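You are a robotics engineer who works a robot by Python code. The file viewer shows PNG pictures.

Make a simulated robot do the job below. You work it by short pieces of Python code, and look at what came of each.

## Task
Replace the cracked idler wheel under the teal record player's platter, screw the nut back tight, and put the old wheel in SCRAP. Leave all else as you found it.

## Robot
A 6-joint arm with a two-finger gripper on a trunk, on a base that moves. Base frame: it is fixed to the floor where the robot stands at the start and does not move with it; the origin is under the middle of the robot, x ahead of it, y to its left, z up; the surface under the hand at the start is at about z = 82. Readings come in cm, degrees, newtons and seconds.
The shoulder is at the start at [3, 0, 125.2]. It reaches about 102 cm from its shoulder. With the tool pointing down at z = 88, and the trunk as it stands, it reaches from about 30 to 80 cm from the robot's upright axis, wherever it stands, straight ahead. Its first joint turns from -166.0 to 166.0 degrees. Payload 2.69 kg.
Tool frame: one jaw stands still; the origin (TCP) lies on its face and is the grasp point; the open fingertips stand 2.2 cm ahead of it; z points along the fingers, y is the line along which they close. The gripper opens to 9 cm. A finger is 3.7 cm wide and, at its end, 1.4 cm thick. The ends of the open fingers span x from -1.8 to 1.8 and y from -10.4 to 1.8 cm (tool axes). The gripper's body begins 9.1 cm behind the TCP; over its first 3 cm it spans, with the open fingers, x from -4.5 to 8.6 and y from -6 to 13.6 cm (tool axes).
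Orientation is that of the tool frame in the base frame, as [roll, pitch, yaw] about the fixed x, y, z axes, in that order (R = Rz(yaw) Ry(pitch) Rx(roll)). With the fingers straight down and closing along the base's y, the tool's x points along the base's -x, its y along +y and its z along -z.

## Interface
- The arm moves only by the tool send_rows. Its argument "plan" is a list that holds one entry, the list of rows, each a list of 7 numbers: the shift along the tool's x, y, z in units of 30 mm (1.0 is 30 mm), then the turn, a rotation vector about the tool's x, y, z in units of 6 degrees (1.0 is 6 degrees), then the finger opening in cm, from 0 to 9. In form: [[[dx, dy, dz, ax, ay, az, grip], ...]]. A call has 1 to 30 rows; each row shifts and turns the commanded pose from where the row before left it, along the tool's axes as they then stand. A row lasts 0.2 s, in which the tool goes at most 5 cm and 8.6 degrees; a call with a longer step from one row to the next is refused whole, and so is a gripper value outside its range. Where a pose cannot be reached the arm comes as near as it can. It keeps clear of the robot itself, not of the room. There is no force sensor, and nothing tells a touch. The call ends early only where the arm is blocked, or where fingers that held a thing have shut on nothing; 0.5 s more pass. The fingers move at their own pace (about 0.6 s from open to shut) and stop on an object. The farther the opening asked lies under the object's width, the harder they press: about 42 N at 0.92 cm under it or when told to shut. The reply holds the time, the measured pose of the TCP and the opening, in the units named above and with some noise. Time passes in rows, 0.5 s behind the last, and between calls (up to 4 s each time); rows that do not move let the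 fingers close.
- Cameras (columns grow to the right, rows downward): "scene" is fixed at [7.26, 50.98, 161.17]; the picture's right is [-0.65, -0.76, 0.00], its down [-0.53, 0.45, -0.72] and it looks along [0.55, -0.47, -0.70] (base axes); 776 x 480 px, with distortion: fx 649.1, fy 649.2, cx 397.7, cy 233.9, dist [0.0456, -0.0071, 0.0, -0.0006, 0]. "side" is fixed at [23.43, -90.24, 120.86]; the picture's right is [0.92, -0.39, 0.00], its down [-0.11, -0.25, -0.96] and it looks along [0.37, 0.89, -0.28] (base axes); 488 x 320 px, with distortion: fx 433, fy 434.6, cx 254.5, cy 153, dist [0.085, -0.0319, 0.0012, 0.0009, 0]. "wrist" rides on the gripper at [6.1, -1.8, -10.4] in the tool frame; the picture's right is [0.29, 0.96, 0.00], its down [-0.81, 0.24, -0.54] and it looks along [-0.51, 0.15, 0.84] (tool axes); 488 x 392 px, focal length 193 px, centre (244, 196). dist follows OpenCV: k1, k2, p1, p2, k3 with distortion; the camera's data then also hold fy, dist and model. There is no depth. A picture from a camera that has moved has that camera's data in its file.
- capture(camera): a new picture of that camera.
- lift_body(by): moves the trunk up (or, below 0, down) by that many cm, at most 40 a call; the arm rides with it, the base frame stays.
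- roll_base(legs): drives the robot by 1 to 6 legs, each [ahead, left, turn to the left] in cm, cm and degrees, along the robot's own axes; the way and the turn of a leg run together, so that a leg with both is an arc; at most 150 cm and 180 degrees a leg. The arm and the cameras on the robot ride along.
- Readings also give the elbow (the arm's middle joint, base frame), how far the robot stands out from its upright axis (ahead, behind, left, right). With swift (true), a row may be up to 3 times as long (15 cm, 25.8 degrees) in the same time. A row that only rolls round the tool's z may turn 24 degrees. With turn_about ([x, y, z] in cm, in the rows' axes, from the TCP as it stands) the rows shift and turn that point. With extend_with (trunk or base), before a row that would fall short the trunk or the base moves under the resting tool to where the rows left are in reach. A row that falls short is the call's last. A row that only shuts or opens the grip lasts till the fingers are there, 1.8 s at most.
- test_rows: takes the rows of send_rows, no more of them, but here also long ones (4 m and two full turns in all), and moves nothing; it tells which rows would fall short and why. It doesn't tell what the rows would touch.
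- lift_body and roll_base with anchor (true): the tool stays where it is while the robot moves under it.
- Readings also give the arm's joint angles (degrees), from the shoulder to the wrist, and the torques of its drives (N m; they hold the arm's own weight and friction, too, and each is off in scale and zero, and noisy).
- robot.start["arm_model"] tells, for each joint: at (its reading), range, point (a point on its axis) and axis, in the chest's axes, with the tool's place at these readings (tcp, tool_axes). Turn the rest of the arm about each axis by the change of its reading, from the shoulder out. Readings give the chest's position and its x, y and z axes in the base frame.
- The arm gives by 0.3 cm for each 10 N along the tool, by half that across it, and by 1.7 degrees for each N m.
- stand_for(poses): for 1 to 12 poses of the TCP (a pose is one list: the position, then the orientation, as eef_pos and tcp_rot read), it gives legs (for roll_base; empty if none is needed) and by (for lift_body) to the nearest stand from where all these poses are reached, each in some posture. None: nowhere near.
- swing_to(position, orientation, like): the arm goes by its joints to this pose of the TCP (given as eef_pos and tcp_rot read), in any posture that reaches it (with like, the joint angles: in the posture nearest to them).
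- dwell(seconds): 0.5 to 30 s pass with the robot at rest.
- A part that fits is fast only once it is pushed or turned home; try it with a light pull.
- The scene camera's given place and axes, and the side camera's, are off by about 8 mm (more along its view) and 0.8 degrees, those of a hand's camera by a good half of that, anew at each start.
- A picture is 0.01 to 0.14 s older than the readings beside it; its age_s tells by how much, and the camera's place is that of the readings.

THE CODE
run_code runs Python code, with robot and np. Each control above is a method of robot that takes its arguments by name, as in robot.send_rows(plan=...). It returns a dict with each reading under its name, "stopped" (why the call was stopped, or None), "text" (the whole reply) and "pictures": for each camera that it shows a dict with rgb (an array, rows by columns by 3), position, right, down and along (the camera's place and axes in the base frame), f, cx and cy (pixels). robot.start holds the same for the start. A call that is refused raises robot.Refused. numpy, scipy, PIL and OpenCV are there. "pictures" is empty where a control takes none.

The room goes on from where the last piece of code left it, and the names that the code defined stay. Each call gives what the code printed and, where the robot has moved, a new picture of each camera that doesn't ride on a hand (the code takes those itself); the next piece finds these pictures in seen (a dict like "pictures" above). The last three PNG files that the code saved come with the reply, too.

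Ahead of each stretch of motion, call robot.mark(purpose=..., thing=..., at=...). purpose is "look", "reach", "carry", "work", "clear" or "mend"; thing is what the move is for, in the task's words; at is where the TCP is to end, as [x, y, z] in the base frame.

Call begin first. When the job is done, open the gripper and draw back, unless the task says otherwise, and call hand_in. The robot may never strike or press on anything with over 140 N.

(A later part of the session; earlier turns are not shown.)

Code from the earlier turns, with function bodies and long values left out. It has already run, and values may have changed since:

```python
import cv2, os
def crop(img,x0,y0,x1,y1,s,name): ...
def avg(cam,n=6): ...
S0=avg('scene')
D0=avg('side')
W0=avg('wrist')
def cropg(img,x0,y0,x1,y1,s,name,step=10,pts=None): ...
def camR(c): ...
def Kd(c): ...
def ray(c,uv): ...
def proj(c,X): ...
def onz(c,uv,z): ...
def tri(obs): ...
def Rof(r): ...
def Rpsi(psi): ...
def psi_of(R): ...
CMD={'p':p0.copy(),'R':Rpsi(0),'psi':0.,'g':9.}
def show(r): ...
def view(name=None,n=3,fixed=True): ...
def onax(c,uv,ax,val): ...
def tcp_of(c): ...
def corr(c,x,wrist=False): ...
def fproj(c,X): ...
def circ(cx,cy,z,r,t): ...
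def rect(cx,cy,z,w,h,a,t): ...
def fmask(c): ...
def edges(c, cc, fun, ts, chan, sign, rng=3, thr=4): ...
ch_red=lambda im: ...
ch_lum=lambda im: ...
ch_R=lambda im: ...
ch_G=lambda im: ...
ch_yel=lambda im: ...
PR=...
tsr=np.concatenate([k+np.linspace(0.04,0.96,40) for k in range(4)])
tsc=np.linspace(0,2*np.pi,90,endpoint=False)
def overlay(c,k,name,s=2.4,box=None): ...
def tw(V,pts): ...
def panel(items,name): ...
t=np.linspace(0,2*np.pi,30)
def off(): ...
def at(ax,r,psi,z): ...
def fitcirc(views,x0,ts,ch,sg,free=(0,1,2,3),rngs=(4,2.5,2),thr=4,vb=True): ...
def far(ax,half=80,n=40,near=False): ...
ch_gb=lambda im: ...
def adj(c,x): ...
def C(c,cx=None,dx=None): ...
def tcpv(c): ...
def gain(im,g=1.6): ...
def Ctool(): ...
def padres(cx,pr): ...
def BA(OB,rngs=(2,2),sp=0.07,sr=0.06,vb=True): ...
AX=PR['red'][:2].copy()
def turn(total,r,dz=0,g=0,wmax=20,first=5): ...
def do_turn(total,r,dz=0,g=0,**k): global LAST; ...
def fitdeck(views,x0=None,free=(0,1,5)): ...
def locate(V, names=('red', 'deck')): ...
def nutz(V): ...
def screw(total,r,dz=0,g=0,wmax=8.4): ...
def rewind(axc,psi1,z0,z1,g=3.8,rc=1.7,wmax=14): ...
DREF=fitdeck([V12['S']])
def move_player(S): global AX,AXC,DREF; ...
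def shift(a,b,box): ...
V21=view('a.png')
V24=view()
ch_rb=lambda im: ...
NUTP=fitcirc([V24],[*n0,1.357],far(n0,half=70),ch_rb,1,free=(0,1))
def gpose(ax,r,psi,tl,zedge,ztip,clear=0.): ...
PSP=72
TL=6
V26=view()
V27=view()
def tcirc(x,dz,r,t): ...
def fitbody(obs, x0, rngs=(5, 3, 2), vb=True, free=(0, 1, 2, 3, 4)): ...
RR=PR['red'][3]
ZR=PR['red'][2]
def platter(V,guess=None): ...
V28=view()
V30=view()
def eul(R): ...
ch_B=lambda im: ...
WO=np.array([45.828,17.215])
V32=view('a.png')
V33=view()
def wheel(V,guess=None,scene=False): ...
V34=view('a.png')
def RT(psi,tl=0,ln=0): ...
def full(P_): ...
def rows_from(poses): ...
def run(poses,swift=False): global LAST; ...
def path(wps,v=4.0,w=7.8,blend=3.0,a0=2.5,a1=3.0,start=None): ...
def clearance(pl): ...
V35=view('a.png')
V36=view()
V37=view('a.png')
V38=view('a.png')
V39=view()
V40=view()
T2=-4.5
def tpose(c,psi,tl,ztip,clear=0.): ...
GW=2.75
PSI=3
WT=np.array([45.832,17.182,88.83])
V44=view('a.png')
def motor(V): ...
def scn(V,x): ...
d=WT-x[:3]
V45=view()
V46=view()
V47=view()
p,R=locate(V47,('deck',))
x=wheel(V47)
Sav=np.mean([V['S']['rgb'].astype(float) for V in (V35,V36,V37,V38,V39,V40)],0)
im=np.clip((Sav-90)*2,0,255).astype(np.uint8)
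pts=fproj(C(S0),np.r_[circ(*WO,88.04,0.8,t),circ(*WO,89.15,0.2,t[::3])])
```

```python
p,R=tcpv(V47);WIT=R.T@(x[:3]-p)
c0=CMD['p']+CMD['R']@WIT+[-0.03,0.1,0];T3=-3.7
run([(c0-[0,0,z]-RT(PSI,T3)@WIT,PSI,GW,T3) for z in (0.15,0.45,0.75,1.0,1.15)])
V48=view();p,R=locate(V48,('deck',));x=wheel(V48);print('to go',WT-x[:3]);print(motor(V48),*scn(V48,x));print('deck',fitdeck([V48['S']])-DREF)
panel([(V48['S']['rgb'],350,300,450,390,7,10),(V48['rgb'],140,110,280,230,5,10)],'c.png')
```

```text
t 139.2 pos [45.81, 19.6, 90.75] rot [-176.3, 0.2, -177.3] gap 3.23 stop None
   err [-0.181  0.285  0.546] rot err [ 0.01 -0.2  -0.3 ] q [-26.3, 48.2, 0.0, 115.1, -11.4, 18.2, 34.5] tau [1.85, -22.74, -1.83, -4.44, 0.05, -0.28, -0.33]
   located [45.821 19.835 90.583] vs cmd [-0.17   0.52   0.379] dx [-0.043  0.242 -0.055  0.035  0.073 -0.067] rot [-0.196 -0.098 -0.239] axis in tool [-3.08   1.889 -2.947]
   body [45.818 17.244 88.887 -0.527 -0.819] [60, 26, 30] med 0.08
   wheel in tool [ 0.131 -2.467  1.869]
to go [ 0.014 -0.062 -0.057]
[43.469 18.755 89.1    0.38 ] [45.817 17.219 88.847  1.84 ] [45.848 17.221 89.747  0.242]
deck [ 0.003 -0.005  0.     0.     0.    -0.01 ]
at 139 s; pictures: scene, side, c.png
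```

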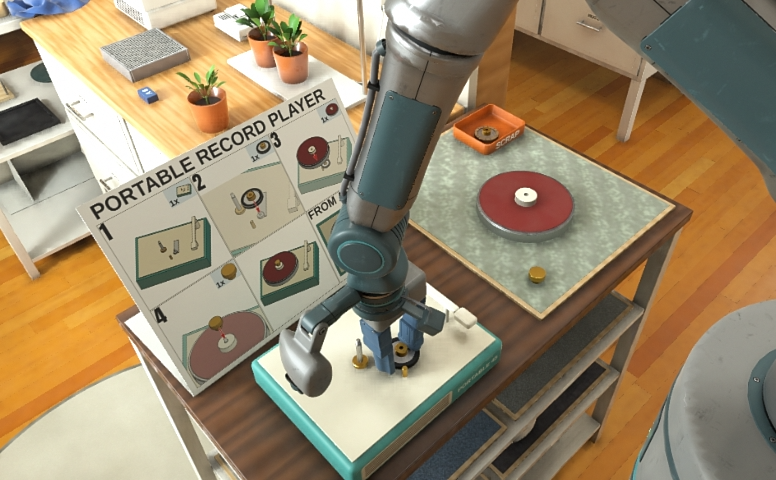

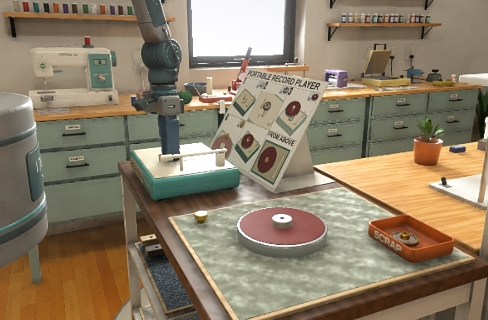

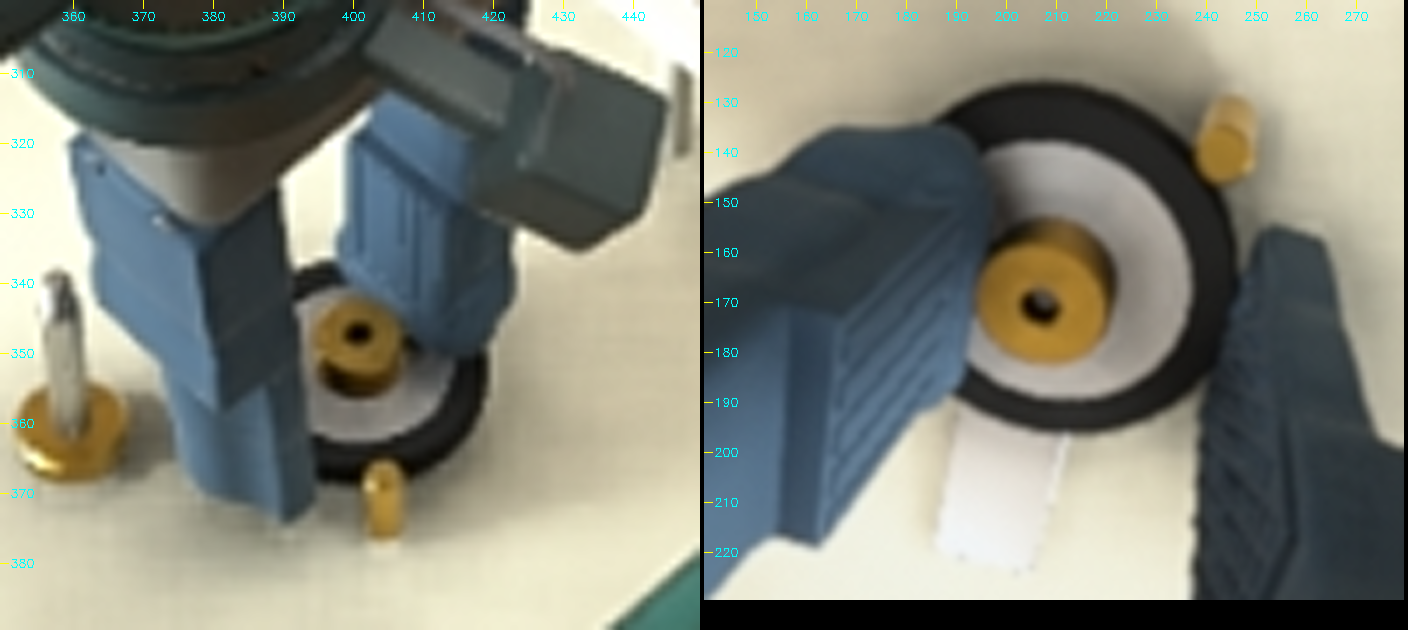

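```python
robot.mark(purpose='work',thing='the new idler wheel',at=[45.8,19.8,90.5])
run([(CMD['p']-[0,0,0.22],PSI,GW,T3)])
V49=view();p,R=locate(V49,('deck',));x=wheel(V49);print('to go',WT-x[:3]);print(*scn(V49,x))
for V in (V48,V49): print(shift(V30['S']['rgb'],V['S']['rgb'],(394,346,406,360)))
```

```text
t 139.6 pos [45.81, 19.61, 90.74] rot [-176.0, 0.2, -177.2] gap 3.23 stop None
   err [-0.181  0.295  0.756] rot err [-0.289 -0.215 -0.201] q [-26.4, 48.3, 0.0, 115.0, -12.0, 18.4, 35.1] tau [2.2, -20.1, -1.83, -4.42, -0.01, -0.24, -0.26]
   located [45.823 19.823 90.581] vs cmd [-0.168  0.508  0.597] dx [-0.065  0.249  0.024  0.009 -0.092 -0.113] rot [-0.307 -0.116 -0.222] axis in tool [-3.08   1.894 -2.953]
   body [45.818 17.228 88.895 -0.61  -0.756] [60, 26, 30] med 0.09
   wheel in tool [ 0.134 -2.467  1.863]
to go [ 0.014 -0.046 -0.065]
[45.805 17.226 88.855  1.84 ] [45.836 17.225 89.755  0.246]
[ 0.065 -0.277  1.495]
[ 0.062 -0.27   1.495]
at 140 s; pictures: scene, side
```

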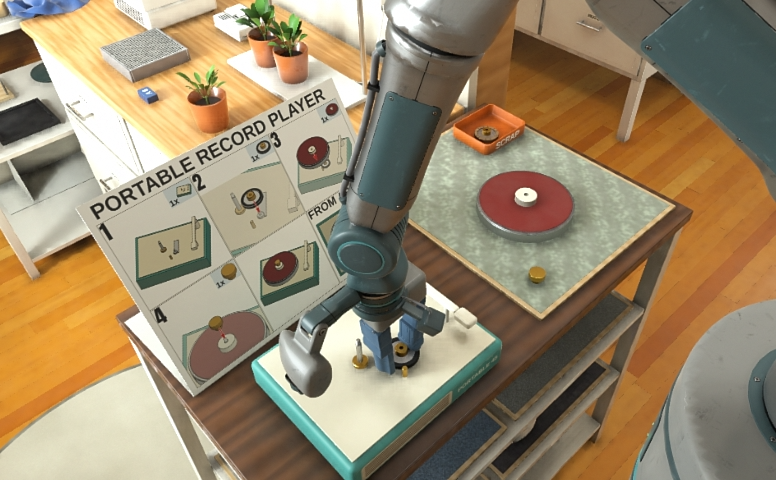

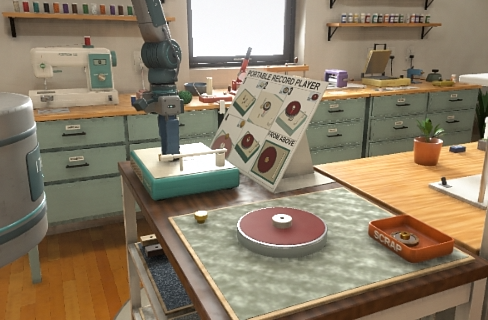

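```python
robot.mark(purpose='clear',thing='the new idler wheel',at=[45.7,20.1,97.5])
p=CMD['p'].copy();y=Rpsi(PSI)[:,1]
run([(p+[0,0,0.3],PSI,GW,T3),(p+[0,0,0.3],PSI,4.1,T3)])
PM=np.array([58.12,-22.75]);ZM=84.95
OFF=np.array([-0.22,0.2,0.15])
gp=gpose(PM,1.9,PSP,TL,ZM+1.19,ZM+0.2,0.4)
robot.mark(purpose='reach',thing='the platter',at=[float(a) for a in gp.round(1)])
q=gp-OFF+[0,0,2.0]
pl=[(p+y*0.15+[0,0,0.65],PSI,4.1,T3),(p+y*0.3+[-0.05,0,1.0],PSI,4.1,T3)]
pl+=path([(np.r_[pl[-1][0][:2]+[-0.1,0],98.3],PSI,4.1,T3+1.5),(np.array([51,-1,97.5]),38,4.8,2),(q+[0,0,4],PSP,5.2,TL),(q,PSP,5.2,TL)],v=3.5,blend=3.5,a0=3.5,start=pl[-1])
print(len(pl),clearance(pl),robot.test_rows(plan=[rows_from(pl)])['text'])
run(pl)
V50=view('a.png');p,R=locate(V50,('mat',));print('deck',fitdeck([V50['S']])-DREF);x=platter(V50,np.r_[PM,ZM])
print(shift(V30['S']['rgb'],V50['S']['rgb'],(393,342,409,358)))
panel([(V30['S']['rgb'],375,325,430,385,11,10),(V50['S']['rgb'],375,325,430,385,11,10)],'b.png')
panel([(V30['D']['rgb'],152,145,188,170,17,5),(V50['D']['rgb'],152,145,188,170,17,5)],'c.png')
```

```text
t 140.3 pos [45.98, 19.65, 90.44] rot [-176.3, -0.3, -177.1] gap 4.18 stop None
   err [-0.011  0.335  0.156] rot err [-0.015  0.3   -0.1  ] q [-26.2, 48.3, 0.0, 114.9, -10.5, 18.6, 33.4] tau [2.75, -25.08, -1.67, -4.21, 0.02, 0.22, -0.25]
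20 15.424375363254061 every row is in reach
t 145.4 pos [56.34, -22.18, 89.39] rot [174.1, 0.1, -107.9] gap 5.11 stop None
   err [0.068 0.098 0.202] rot err [ 0.064 -0.126  0.1  ] q [22.5, 58.4, 0.0, 89.8, -0.6, 37.4, -94.0] tau [1.26, -31.48, -1.81, -7.67, 0.0, 0.07, -0.19]
   located [ 56.149 -22.243  89.339] vs cmd [-0.124  0.035  0.151] dx [-0.007 -0.08  -0.101 -0.04   0.055 -0.052] rot [ 0.032 -0.171  0.026] axis in tool [-39.882  20.97   -1.876]
deck [ 0.002 -0.011  0.     0.     0.    -0.002]
   body [ 58.176 -22.758  84.957  -0.557   0.267] [66, 40] med 0.12
   platter in tool [-0.13  -2.523  4.146]
[-0.081  0.217  1.004]
at 145 s; pictures: scene, side, a.png, b.png, c.png
```

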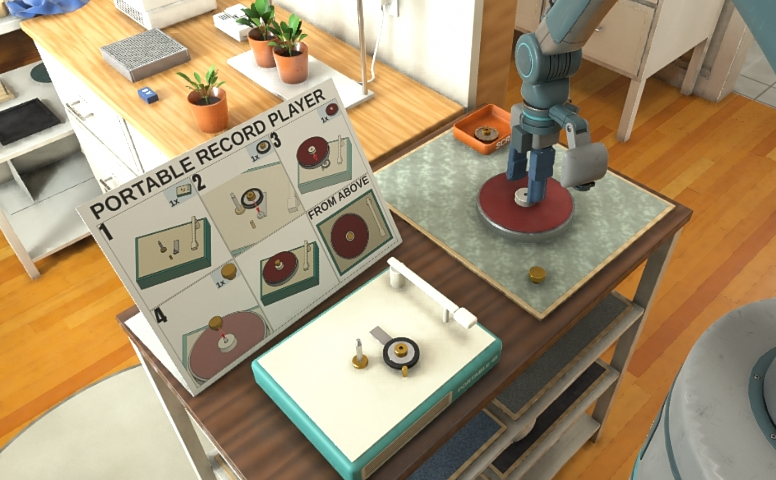

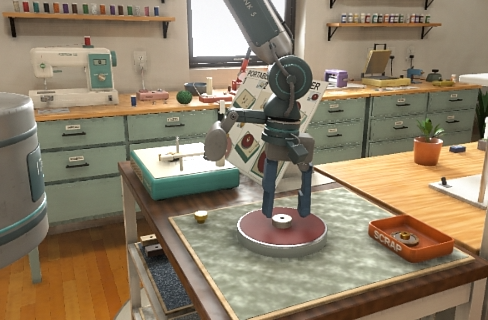

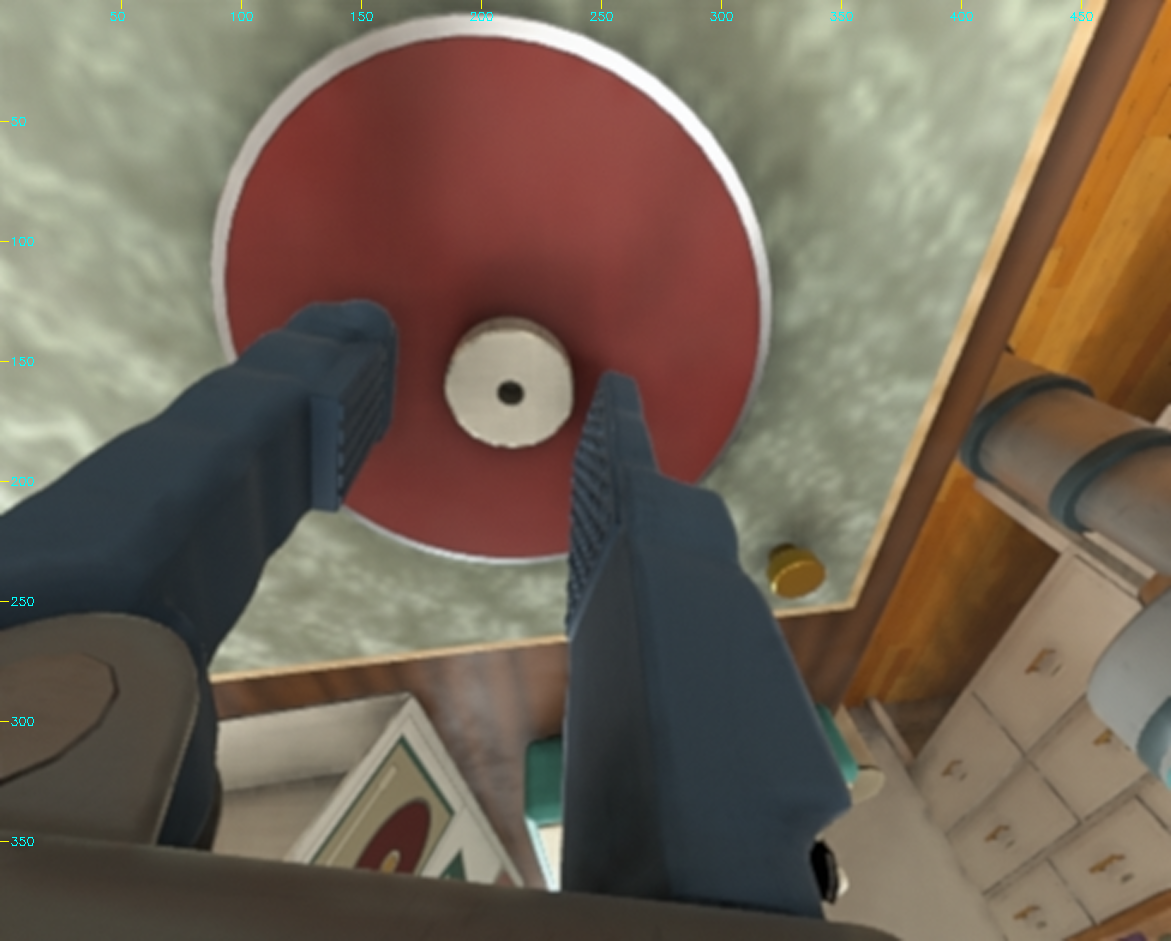

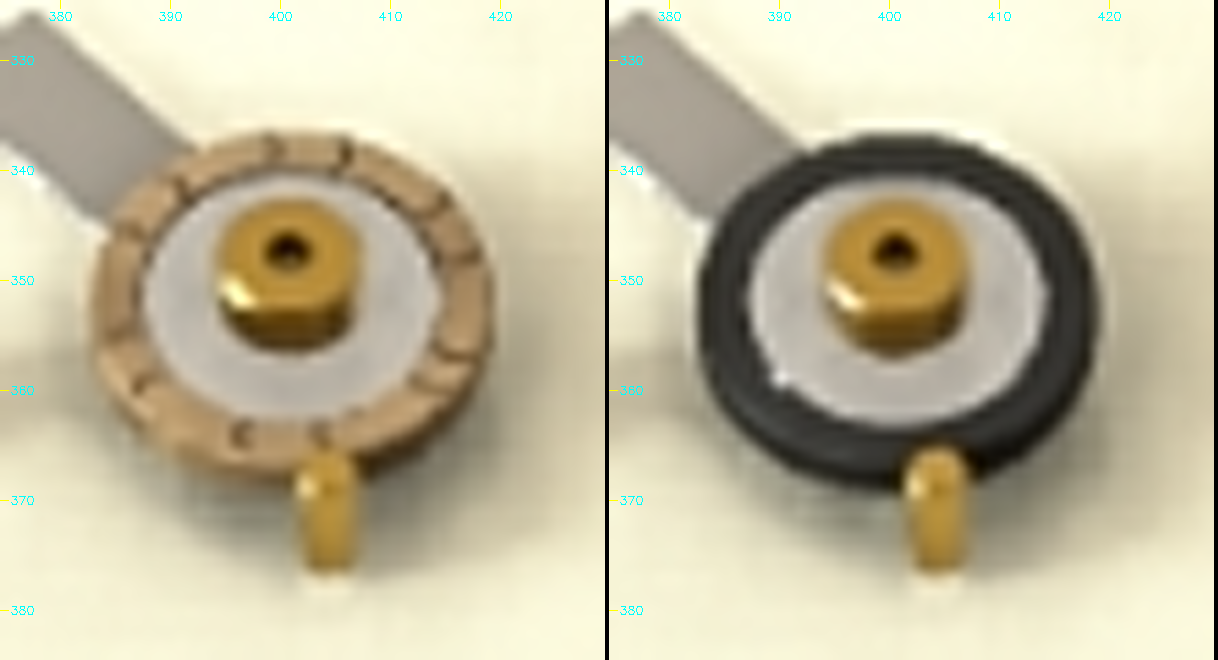

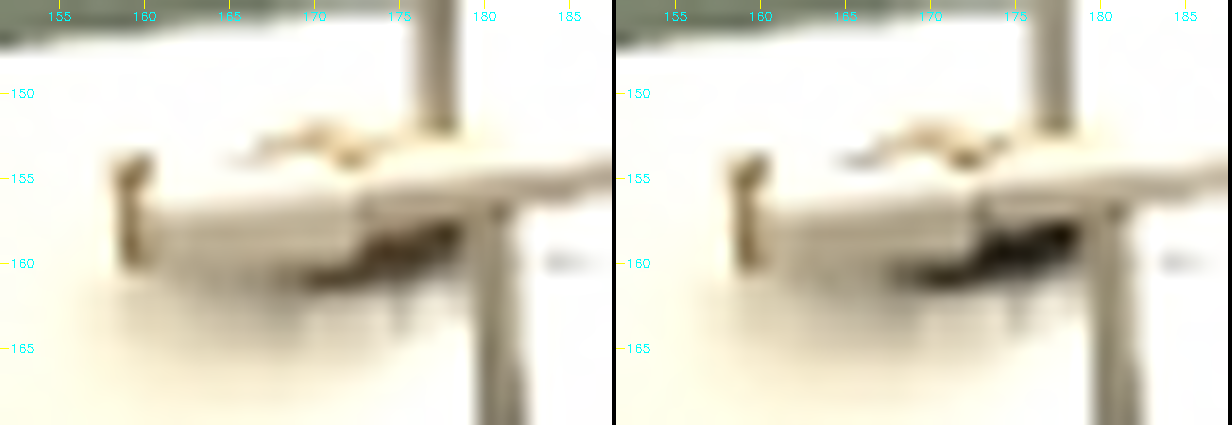

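```python
y=Rpsi(PSP)[:,1]
tp_=x[:3]-CMD['R']@np.array([0,-2.17,2.2]);d=tp_-p;q=CMD['p']+d-[0,0,0.03];print(d)
run(path([(q+[0,0,0.7]+y*0.2,PSP,4.8,TL),(q,PSP,4.8,TL)],v=0.8,blend=0.5,a0=1.5,a1=2))
V51=view();p,R=locate(V51,('mat',));x=platter(V51,np.r_[PM,ZM]);TB=x[3:].copy()
d=x[:3]-R@np.array([0,-2.06,2.16])-p;print(d)
assert np.abs(d).max()<0.35
run([(CMD['p']+d,PSP,4.2,TL),(CMD['p']+d,PSP,0,TL)])
V52=view();p,R=locate(V52,('mat',));x=platter(V52,np.r_[PM,ZM]);PIT=R.T@(x[:3]-p)
u,v=fproj(C(D0),x[:3])[0].astype(int)
panel([(V52['D']['rgb'],u-30,v-25,u+35,v+20,10,10),(V52['rgb'],160,120,270,210,5,10)],'c.png')
```

```text
[ 0.194  0.082 -1.967]
t 146.5 pos [56.41, -22.18, 87.47] rot [174.1, 0.1, -107.9] gap 4.78 stop None
   err [-0.056  0.017  0.279] rot err [ 0.064 -0.126  0.1  ] q [22.3, 60.7, 0.0, 88.5, -0.6, 36.4, -93.9] tau [0.68, -30.88, -1.81, -7.27, 0.09, 0.0, -0.23]
   located [ 56.291 -22.041  87.391] vs cmd [-0.175  0.155  0.199] dx [-0.021 -0.095 -0.119 -0.015  0.032 -0.003] rot [ 0.011 -0.094  0.024] axis in tool [-39.644  21.251  -3.813]
   body [ 58.145 -22.685  84.922  -0.489   0.248] [63, 35] med 0.11
   platter in tool [ 0.042 -2.206  2.253]
[ 0.116 -0.082 -0.108]
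t 147.1 pos [56.57, -22.14, 87.45] rot [174.4, 0.2, -108.0] gap 3.69 stop None
   err [-0.012  0.138  0.367] rot err [ 0.067 -0.442 -0.001] q [22.3, 60.9, 0.0, 88.3, -0.5, 36.3, -93.9] tau [1.73, -28.94, -1.83, -7.53, 0.06, -0.11, -0.23]
   located [ 56.478 -22.183  87.36 ] vs cmd [-0.104  0.095  0.276] dx [-0.136 -0.137 -0.049 -0.1   -0.006 -0.028] rot [ 0.018 -0.223  0.033] axis in tool [-39.729  21.457  -3.834]
   body [ 58.204 -22.779  84.965  -0.376   0.243] [60, 33] med 0.12
   platter in tool [ 0.039 -2.058  2.198]
at 147 s; pictures: scene, side, c.png
```

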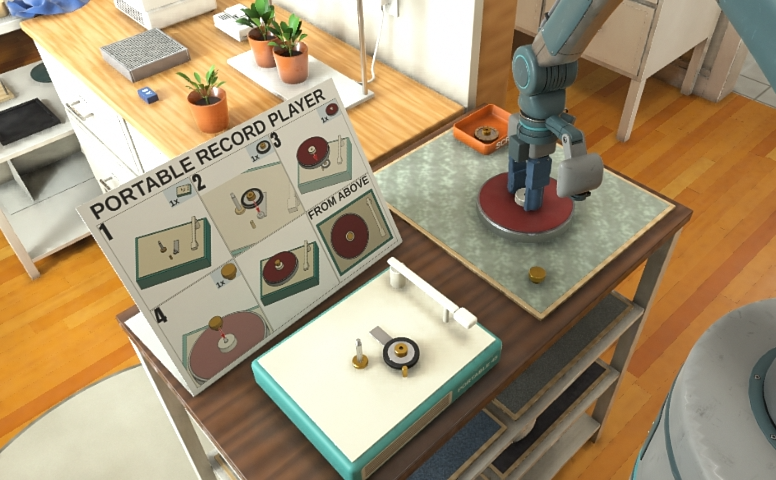

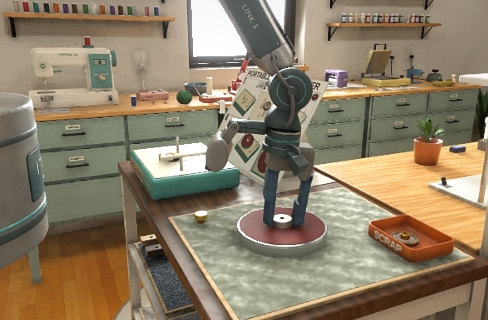

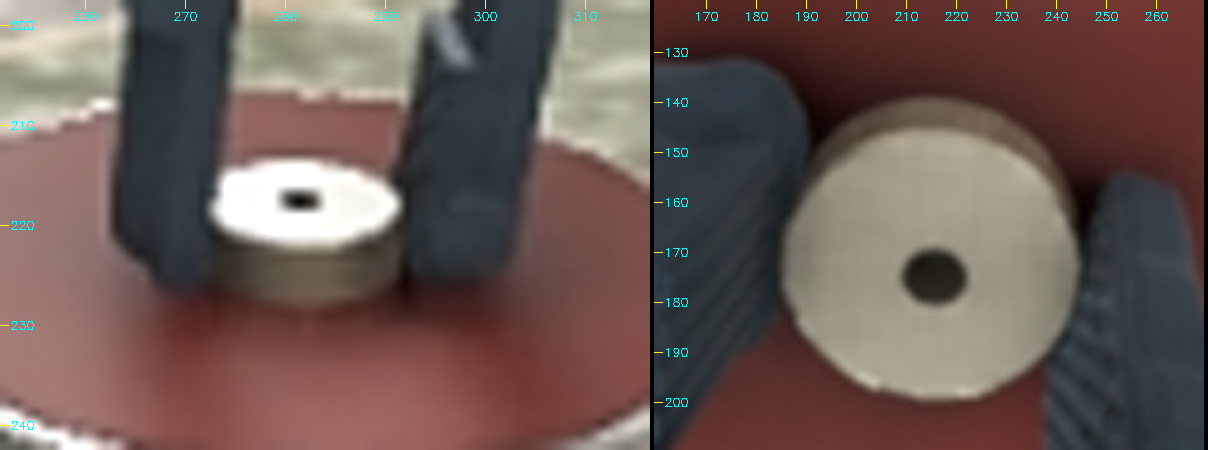

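```python
robot.mark(purpose='carry',thing='the platter',at=[47.1,22.7,93.0])
OFF=np.array([-0.2,0.42,0.08])
q=np.r_[AX+[0.01,0.01],95.95]-RT(PSP,TL)@PIT-OFF
p=CMD['p'].copy()
pl=[(p+[0,0,0.4],PSP,0,TL)]
pl+=path([(p+[0,0,7],PSP,0,TL),(np.array([54.5,-12,100.2]),PSP,0,TL),(np.r_[q[:2],100.4],PSP,0,TL),(q,PSP,0,TL)],v=2.8,blend=5,a0=3.5,a1=5,start=pl[-1])
print(len(pl),clearance(pl),robot.test_rows(plan=[rows_from(pl)])['text'])
print(np.array([a[0] for a in pl]))
run(pl)
def maskplat(V,x):
    for c in (V,V['S']):
        m=fmask(c).copy()
        pts=np.r_[fproj(C(c),tcirc(x,0.3,9.0,tsc)),fproj(C(c),tcirc(x,-2.7,9.0,tsc))]
        m2=np.zeros_like(m);cv2.fillConvexPoly(m2,cv2.convexHull(pts.astype(np.int32)),1);c['mask']=np.maximum(m,cv2.dilate(m2,np.ones((5,5),np.uint8)))
def plat_all(V):
    V.pop('mask',None);V['S'].pop('mask',None);V['dx']=np.zeros(6)
    p,R=tcpv(V);g=p+R@PIT
    x=fitbody([(V,0,RR,tsc,ch_G,-1)],[*g,0,0],rngs=(8,4),vb=False)
    maskplat(V,x);locate(V,('deck',));print('   deck',(fitdeck([V['S']])-DREF)[[0,1,5]],len(edges(V,C(V),lambda t:rect(*PR['deck'],t),tsr,ch_R,1,2)))
    V.pop('mask');V['S'].pop('mask')
    x=platter(V)
    xs=fitbody([(V['S'],0,RR,tsc,ch_red,1),(V['D'],0,RR,tsc,ch_red,1)],x,rngs=(2,2),free=(0,1))
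    xa=fitbody([(V,0,RR,tsc,ch_G,-1),(V['S'],0,RR,tsc,ch_red,1),(V['D'],0,RR,tsc,ch_red,1)],x,rngs=(2,2))
    return x
V53=view('a.png');x=plat_all(V53)
print('ref');plat_all(V28);plat_all(V26)
panel([(V53['D']['rgb'],130,95,230,175,12,10)],'c.png')
```

```text
24 13.347006304853151 every row is in reach
[[ 56.582 -22.278  87.483]
 [ 56.582 -22.278  88.27 ]
 [ 56.582 -22.278  89.845]
 [ 56.553 -22.133  92.194]
 [ 56.271 -20.74   94.521]
 [ 55.844 -18.633  96.233]
 [ 55.373 -16.309  97.636]
 [ 54.881 -13.893  98.862]
 [ 54.352 -11.328  99.709]
 [ 53.797  -8.668 100.151]
 [ 53.231  -5.974 100.235]
 [ 52.663  -3.278 100.251]
 [ 52.095  -0.582 100.267]
 [ 51.528   2.115 100.282]
 [ 50.96    4.811 100.298]
 [ 50.392   7.507 100.314]
 [ 49.824  10.203 100.33 ]
 [ 49.256  12.9   100.345]
 [ 48.689  15.596 100.361]
 [ 48.121  18.292 100.366]
 [ 47.668  20.444 100.239]
 [ 47.341  21.996  99.821]
 [ 47.287  22.254  98.822]
 [ 47.287  22.254  98.271]]
t 153.0 pos [47.31, 22.46, 98.45] rot [174.0, 0.1, -107.9] gap 3.69 stop None
   err [0.023 0.206 0.179] rot err [ 0.095 -0.031  0.1  ] q [-24.9, 40.9, 0.0, 110.4, 7.6, 33.1, -53.5] tau [1.52, -28.11, -1.96, -8.15, 0.17, 0.03, -0.2]
   located [47.166 22.397 98.409] vs cmd [-0.12   0.143  0.138] dx [-0.099 -0.004 -0.023 -0.     0.016 -0.003] rot [0.    0.144 0.069] axis in tool [-0.189 -2.176  4.804]
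   deck [ 0.001  0.001 -0.001] 6
   body [48.875 21.811 96.011 -0.584  0.689] [63, 33] med 0.08
   platter in tool [ 0.03  -2.052  2.191]
   body [48.85  22.058 96.011 -0.584  0.689] [58, 79] med 0.17
   body [48.853 21.816 96.01  -0.666  0.363] [65, 53, 79] med 0.26
ref
   located [47.113 22.448 94.069] vs cmd [-0.205  0.285  0.057] dx [-0.192 -0.008 -0.047 -0.     0.028 -0.005] rot [-0.321  0.312 -0.099] axis in tool [-0.163 -1.778  0.479]
   deck [-0.004  0.004 -0.001] 12
   body [48.846 21.955 91.698 -1.052  1.521] [65, 33] med 0.08
   platter in tool [-0.086 -2.046  2.162]
   body [48.788 22.101 91.698 -1.052  1.521] [56, 82] med 0.21
   body [48.817 21.957 91.689 -1.083  1.098] [65, 56, 83] med 0.27
   located [46.981 22.452 93.03 ] vs cmd [-0.222  0.382  0.237] dx [-0.153  0.066 -0.116 -0.015  0.019  0.056] rot [-0.213  0.104 -0.122] axis in tool [-0.195 -1.793 -0.563]
   deck [-0.005  0.004 -0.   ] 24
   body [48.842 22.003 90.597 -0.511  0.937] [62, 35] med 0.08
   platter in tool [-0.162 -2.152  2.218]
   body [48.816 22.077 90.597 -0.511  0.937] [55, 82] med 0.24
   body [48.825 22.    90.583 -0.452  0.635] [62, 55, 81] med 0.25
at 153 s; pictures: scene, side, a.png, c.png
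```

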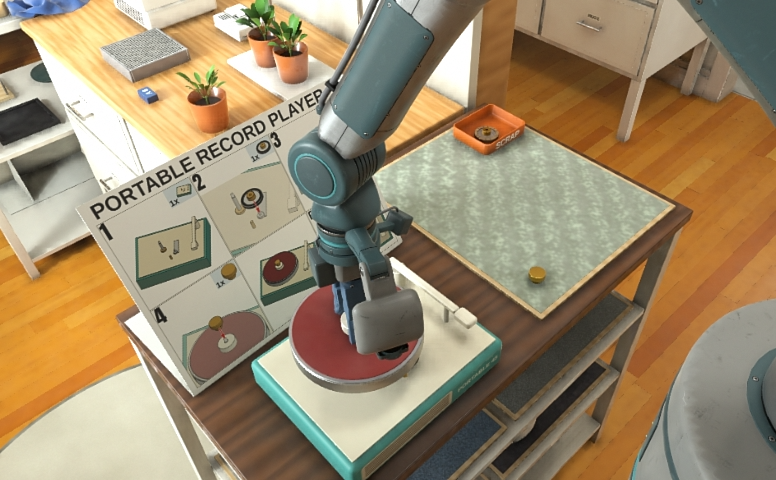

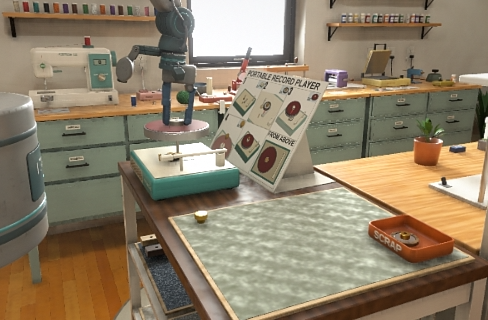

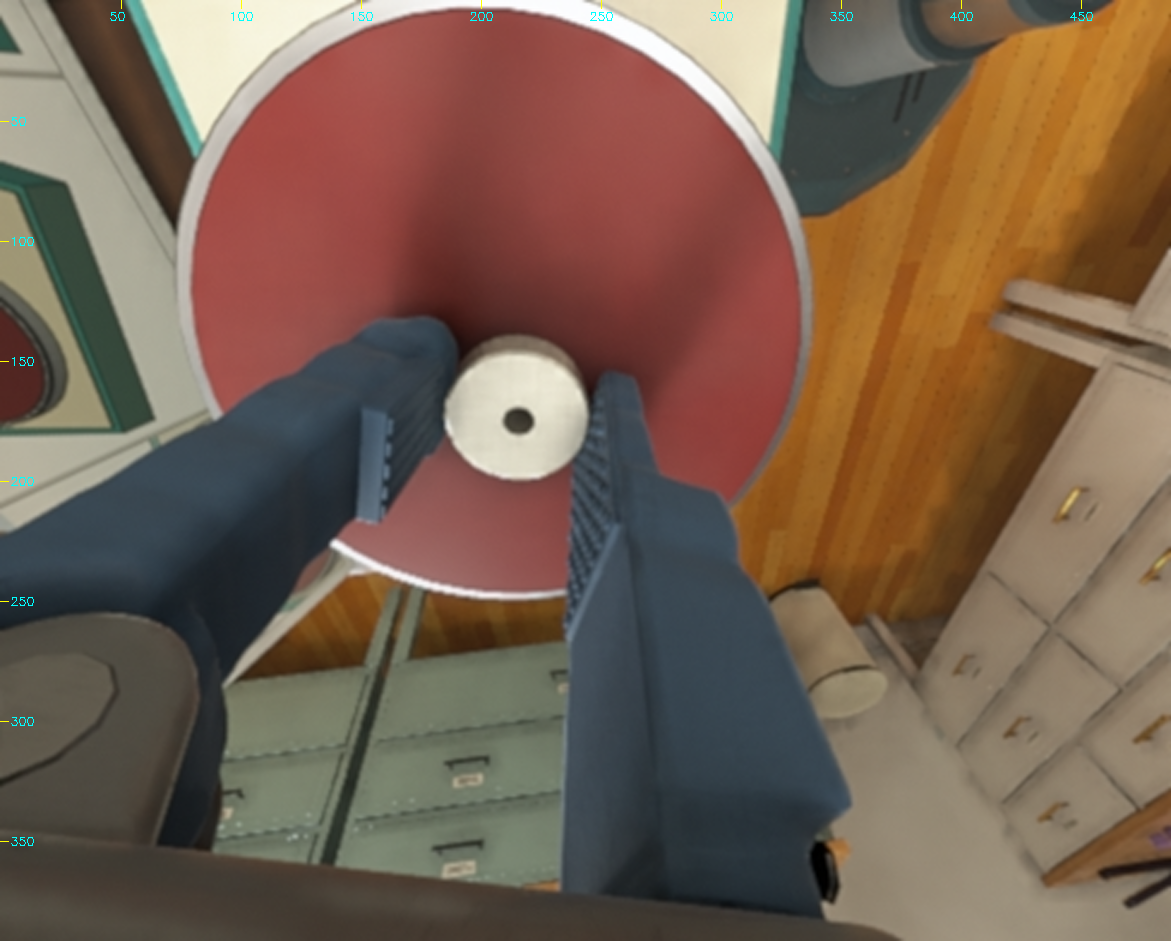

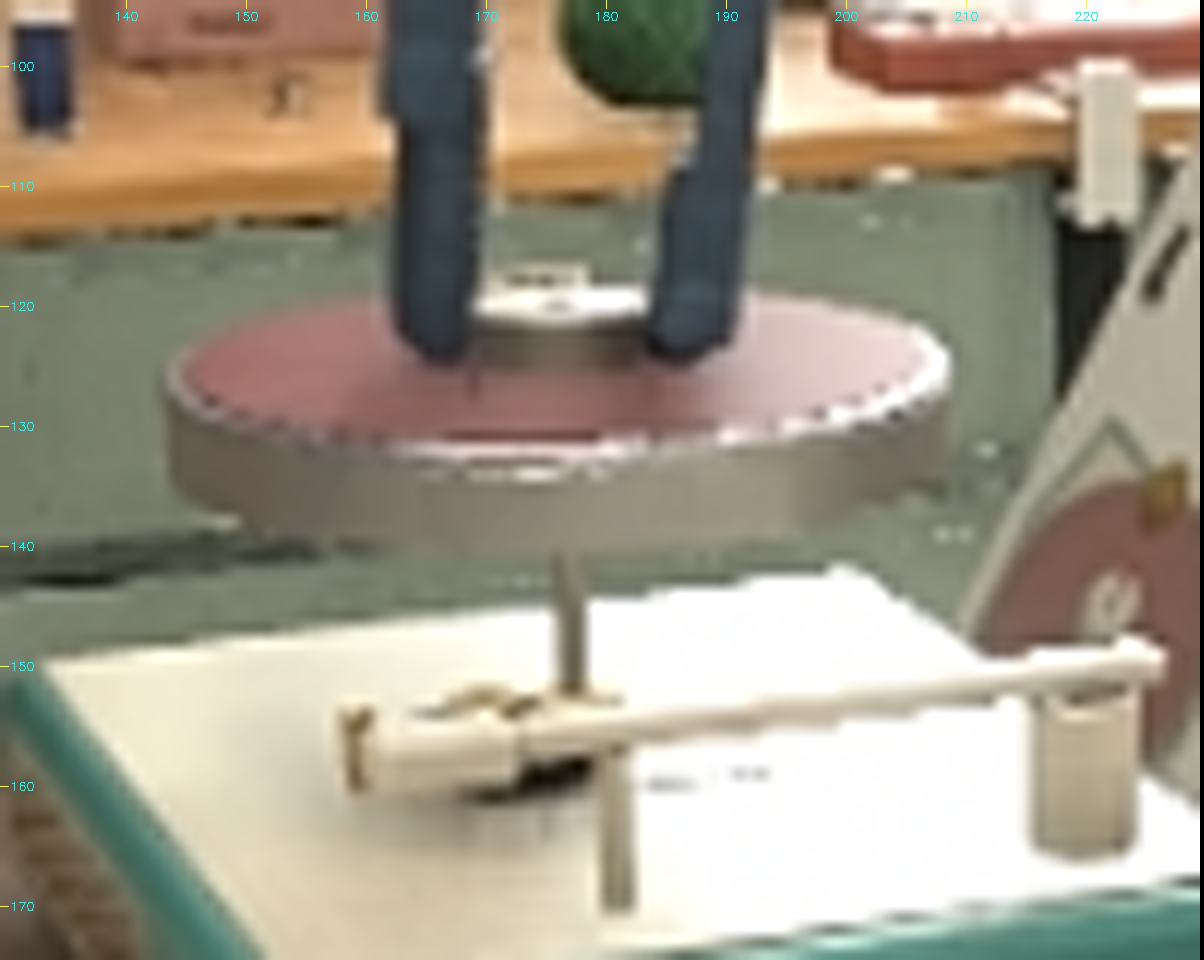

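```python
T4=5.6
c0=CMD['p']+CMD['R']@PIT+[-0.05,0.01,0]
run([(c0-[0,0,z]-RT(PSP,T4)@PIT,PSP,0,T4) for z in (0.25,0.55,0.8,1.05)])
V54=view();x=plat_all(V54)
```

```text
t 154.2 pos [47.15, 22.45, 97.52] rot [174.3, -0.2, -107.9] gap 3.69 stop None
   err [-0.071  0.181  0.312] rot err [-0.159  0.157  0.1  ] q [-25.2, 42.1, 0.0, 110.4, 7.1, 31.8, -52.9] tau [1.21, -28.23, -1.78, -7.86, 0.24, -0.01, -0.28]
   located [47.029 22.644 97.332] vs cmd [-0.192  0.375  0.123] dx [-0.079 -0.003 -0.001 -0.001  0.012 -0.   ] rot [-0.238  0.091  0.018] axis in tool [-0.012 -2.232  3.731]
   deck [0.001 0.001 0.001] 8
   body [48.753 22.041 94.95  -0.947  0.251] [63, 33] med 0.08
   platter in tool [ 0.03  -2.05   2.191]
   body [48.783 22.089 94.95  -0.947  0.251] [57, 77] med 0.2
   body [48.756 22.039 94.951 -0.847  0.254] [63, 57, 77] med 0.19
at 154 s; pictures: scene, side
```

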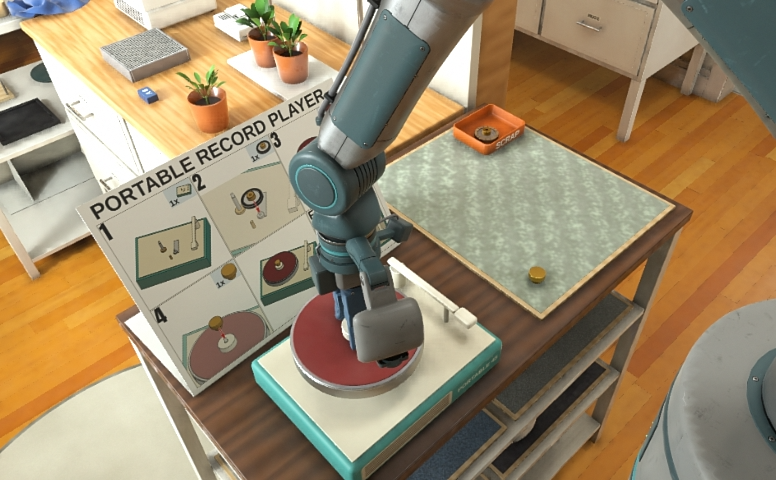

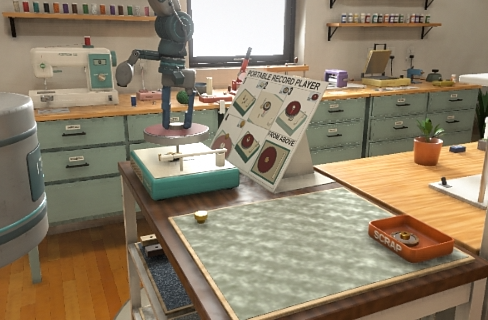

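```python
p=CMD['p']+[0.02,0.01,0]
run([(p-[0,0,z],PSP,0,T4) for z in (0.25,0.55,0.8,1.05)])
V55=view();x=plat_all(V55)
```

```text
t 155.4 pos [47.22, 22.51, 96.31] rot [174.4, -0.2, -108.0] gap 3.69 stop None
   err [-0.021  0.231  0.152] rot err [-0.19   0.062  0.   ] q [-25.2, 43.4, 0.0, 110.3, 7.3, 30.6, -53.2] tau [1.84, -27.42, -1.91, -7.51, 0.25, 0.33, -0.25]
   located [47.069 22.498 96.252] vs cmd [-0.172  0.219  0.094] dx [-0.167 -0.007 -0.171  0.002  0.028 -0.003] rot [-0.142  0.016 -0.017] axis in tool [-0.129 -2.042  2.666]
   deck [-0.001  0.001 -0.002] 9
   body [48.794 21.892 93.875 -1.094  0.405] [62, 33] med 0.08
   platter in tool [ 0.037 -2.05   2.188]
   body [48.775 22.072 93.875 -1.094  0.405] [55, 77] med 0.17
   body [48.774 21.901 93.877 -1.201  0.106] [62, 55, 77] med 0.25
at 155 s; pictures: scene, side
```

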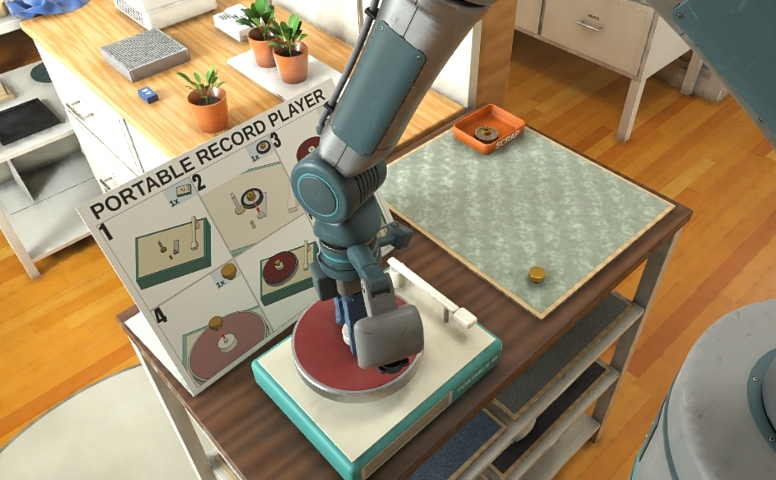

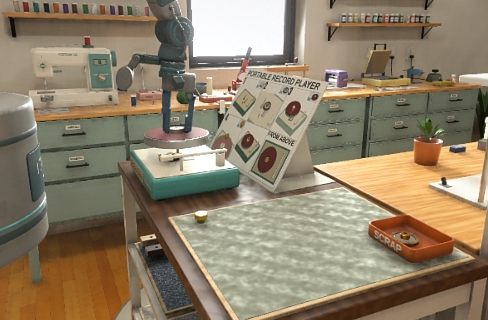

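```python
p=CMD['p']+[0.02,0.0,0]
run([(p-[0,0,z],PSP,0,T4) for z in (0.3,0.8,1.4,2.0,2.5,2.85)])
V56=view();x=plat_all(V56)
panel([(V56['D']['rgb'],125,110,245,205,7,10),(V56['rgb'],160,120,270,210,5,10)],'c.png')
```

```text
t 156.9 pos [47.23, 22.45, 93.38] rot [174.2, -0.3, -108.1] gap 3.69 stop None
   err [-0.031  0.171  0.072] rot err [-0.223  0.283 -0.101] q [-25.2, 46.9, 0.0, 109.4, 8.0, 28.1, -53.9] tau [1.32, -28.55, -1.97, -7.53, 0.28, 0.23, -0.24]
   located [47.084 22.611 93.401] vs cmd [-0.177  0.332  0.092] dx [-0.092 -0.005 -0.059 -0.022  0.013 -0.005] rot [-0.191  0.184 -0.021] axis in tool [-0.01  -1.785 -0.178]
   deck [-0.004  0.004  0.003] 17
   body [48.805 22.002 91.022 -1.032  0.613] [59, 33] med 0.08
   platter in tool [ 0.037 -2.052  2.186]
   body [48.79  22.075 91.022 -1.032  0.613] [55, 82] med 0.21
   body [48.787 22.005 91.017 -1.055  0.321] [59, 55, 82] med 0.2
at 157 s; pictures: scene, side, c.png
```

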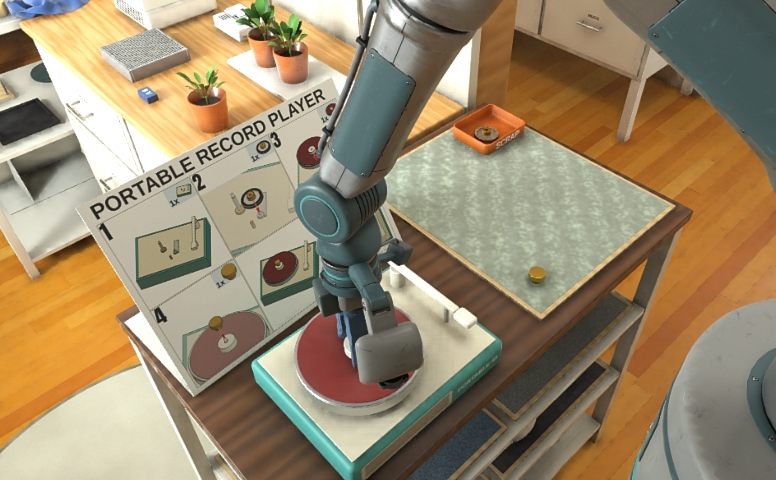

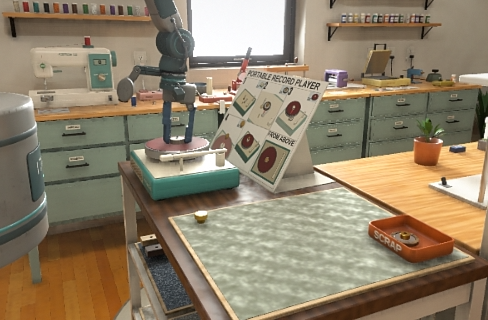

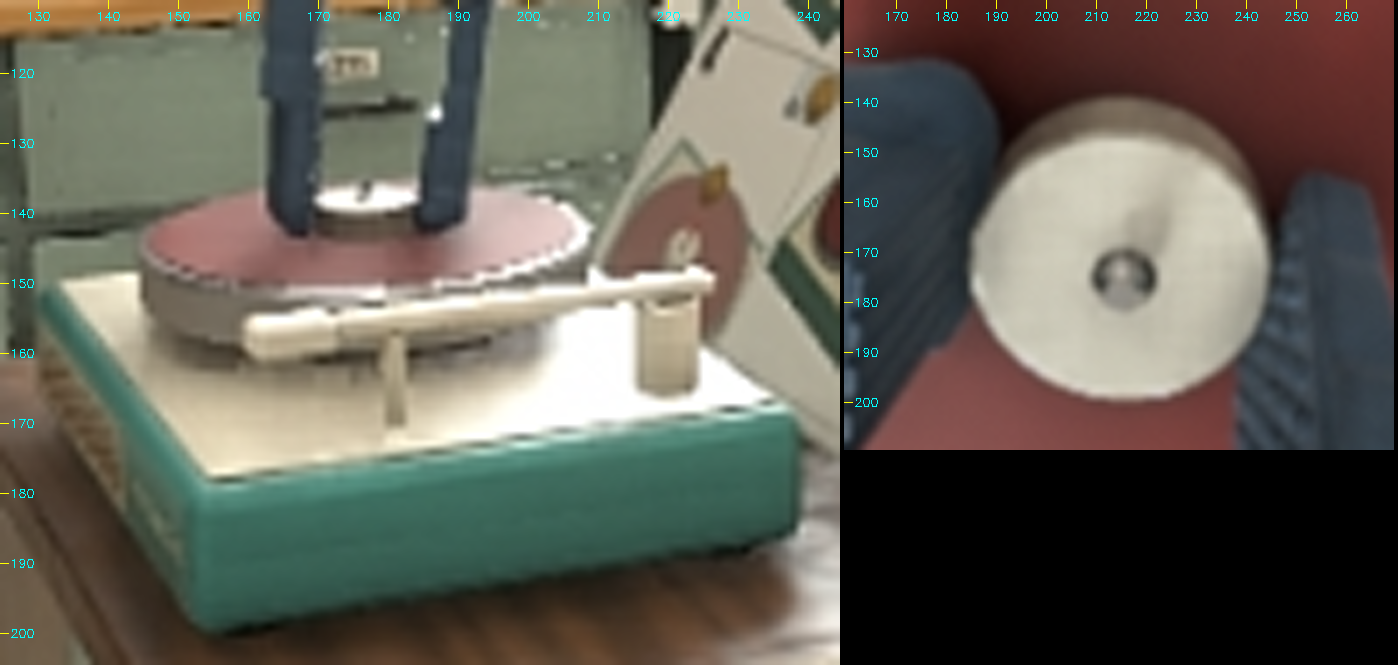

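```python
p=CMD['p'].copy()
run([(p-[0,0,z],PSP,0,T4) for z in (0.3,0.55,0.75)])
V57=view();x=plat_all(V57)
panel([(V27['rgb'],160,120,270,210,5,10),(V57['rgb'],160,120,270,210,5,10)],'c.png')
print('nut',tri([(C(S0),(536.5,272)),(C(D0),(200.5,213))]),NUTP)
```

```text
t 157.7 pos [47.18, 22.51, 92.91] rot [174.6, -0.1, -108.2] gap 3.69 stop None
   err [-0.081  0.231  0.352] rot err [-0.157 -0.159 -0.2  ] q [-25.3, 47.5, 0.0, 109.3, 7.9, 27.3, -53.7] tau [-0.35, -24.31, -1.93, -6.72, 0.39, -0.23, -0.21]
   located [47.082 22.655 92.957] vs cmd [-0.178  0.376  0.398] dx [-0.092  0.035  0.037  0.011  0.011 -0.016] rot [-0.233 -0.146 -0.101] axis in tool [ 0.03  -1.759 -0.611]
   deck [-0.002  0.005  0.011] 25
   body [48.816 22.042 90.587 -1.054  0.28 ] [57, 34] med 0.07
   platter in tool [ 0.037 -2.052  2.187]
   body [48.814 22.087 90.587 -1.054  0.28 ] [55, 81] med 0.23
   body [48.805 22.035 90.575 -0.923  0.061] [57, 55, 81] med 0.17
nut (array([ 45.415, -11.128,  84.578]), [0.03, 0.03]) [ 45.391 -11.082  84.5     1.357]
at 158 s; pictures: scene, side, c.png
```

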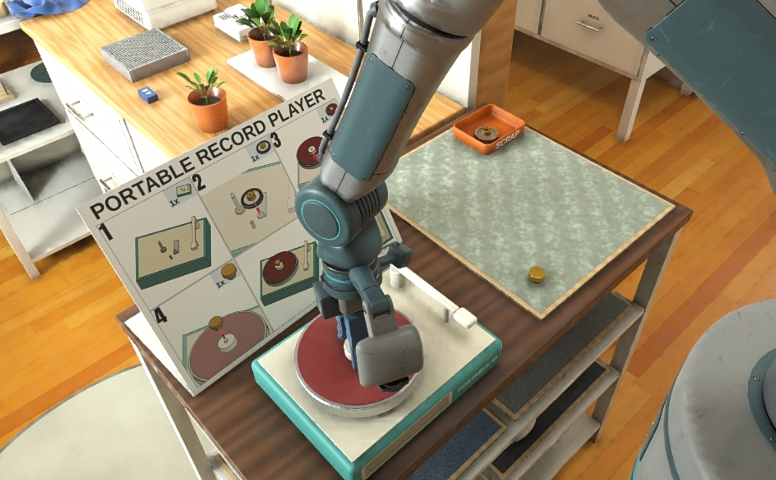

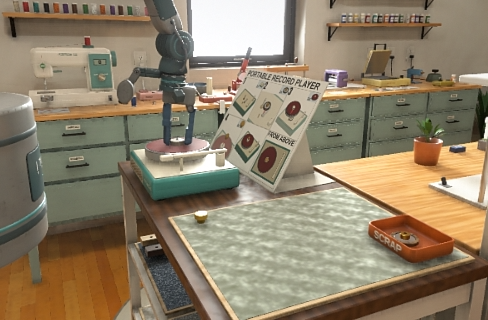

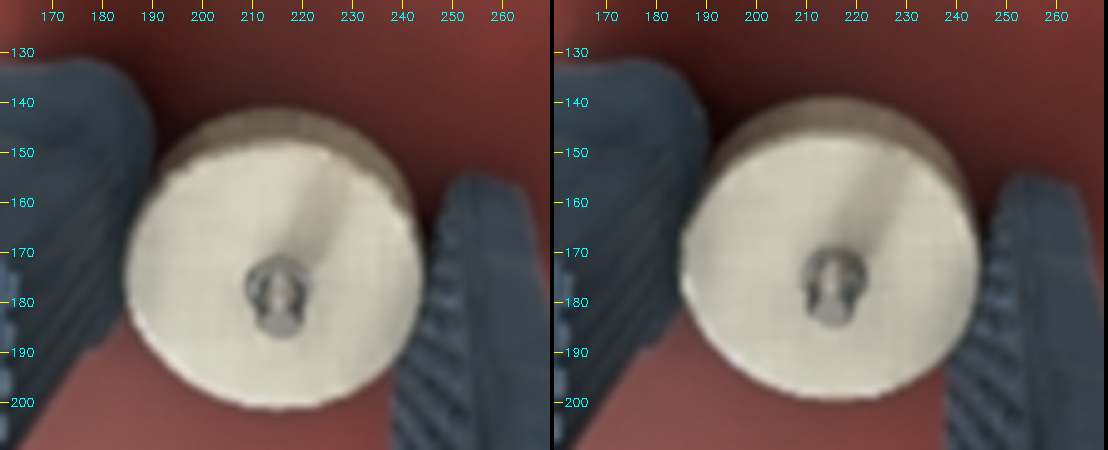

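```python
robot.mark(purpose='clear',thing='the platter',at=[46.7,22.8,98.0])
p=CMD['p'].copy();y=Rpsi(PSP)[:,1]
run([(p+[0,0,0.15],PSP,4.7,T4),(p+[0,0,0.15],PSP,4.7,T4)])
NM=np.array([45.40,-11.10,84.55]);PSU=128
OFF=np.array([-0.18,0.2,0.1])
gp=at(NM,1.8,PSU,85.0)
robot.mark(purpose='reach',thing='the nut',at=[float(a) for a in gp.round(1)])
q=gp-OFF+[0,0,2.7]
pl=[(p+y*0.3+[0,0,0.6],PSP,4.7,T4)]
pl+=path([(np.r_[pl[-1][0][:2],98.5],PSP+2,4.7,T4),(np.r_[q[:2]+[0.3,6],98.],PSU-8,4.2,0.5),(q+[0,0,4],PSU,4.0,0),(q,PSU,4.0,0)],v=3.5,blend=4,a0=3.5,start=pl[-1])
print(len(pl),clearance(pl),robot.test_rows(plan=[rows_from(pl+[(gp-OFF,PSU,4)])])['text'])
run(pl)
V58=view('a.png');p,R=locate(V58,('mat','deck'));print('deck',fitdeck([V58['S']])-DREF)
n=fitcirc([V58],[*NM,1.357],far(NM,half=80),ch_rb,1,free=(0,1));print('nut in tool',R.T@(n[:3]-p))
for V in (V24,V58,W0): fitbody([(V['S'],0,RR,tsc,ch_red,1),(V['D'],0,RR,tsc,ch_red,1)],[*AX,ZR,0,0],rngs=(2,2))
panel([(V['D']['rgb'],135,125,220,175,8,10) for V in (V21,V58)],'c.png')
```

```text
t 158.5 pos [47.16, 22.62, 93.04] rot [174.8, -0.2, -108.1] gap 4.63 stop None
   err [-0.101  0.341  0.332] rot err [-0.314 -0.318 -0.099] q [-25.5, 47.5, 0.0, 109.4, 7.6, 27.1, -53.3] tau [1.79, -24.78, -1.78, -6.54, 0.16, -0.43, -0.31]
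17 12.793038846932566 every row is in reach
t 163.1 pos [44.0, -12.36, 87.74] rot [-180.0, -0.2, -52.2] gap 4.08 stop None
   err [-0.162  0.048  0.14 ] rot err [-0.158 -0.123 -0.2  ] q [16.6, 49.8, 0.0, 122.6, 0.2, 7.2, -144.6] tau [1.13, -24.75, -1.89, -4.28, 0.01, -0.01, -0.22]
   located [ 43.772 -12.16   87.659] vs cmd [-0.39   0.249  0.059] dx [-0.321  0.038 -0.125 -0.053  0.025 -0.018] rot [-0.107 -0.22  -0.266] axis in tool [-23.972 -24.927  -5.787]
deck [-0.001 -0.004  0.     0.     0.    -0.004]
fit [ 45.411 -11.121  84.55    1.357] [40] med 0.09
nut in tool [ 0.17  -1.926  3.113]
   body [48.917 22.014 90.394  0.12   0.14 ] [90, 5] med 0.08
   body [48.88  22.052 90.458  0.199  0.213] [90, 3] med 0.08
   body [48.853 22.04  90.592  0.209  0.27 ] [90, 85] med 0.13
at 163 s; pictures: scene, side, a.png, c.png
```

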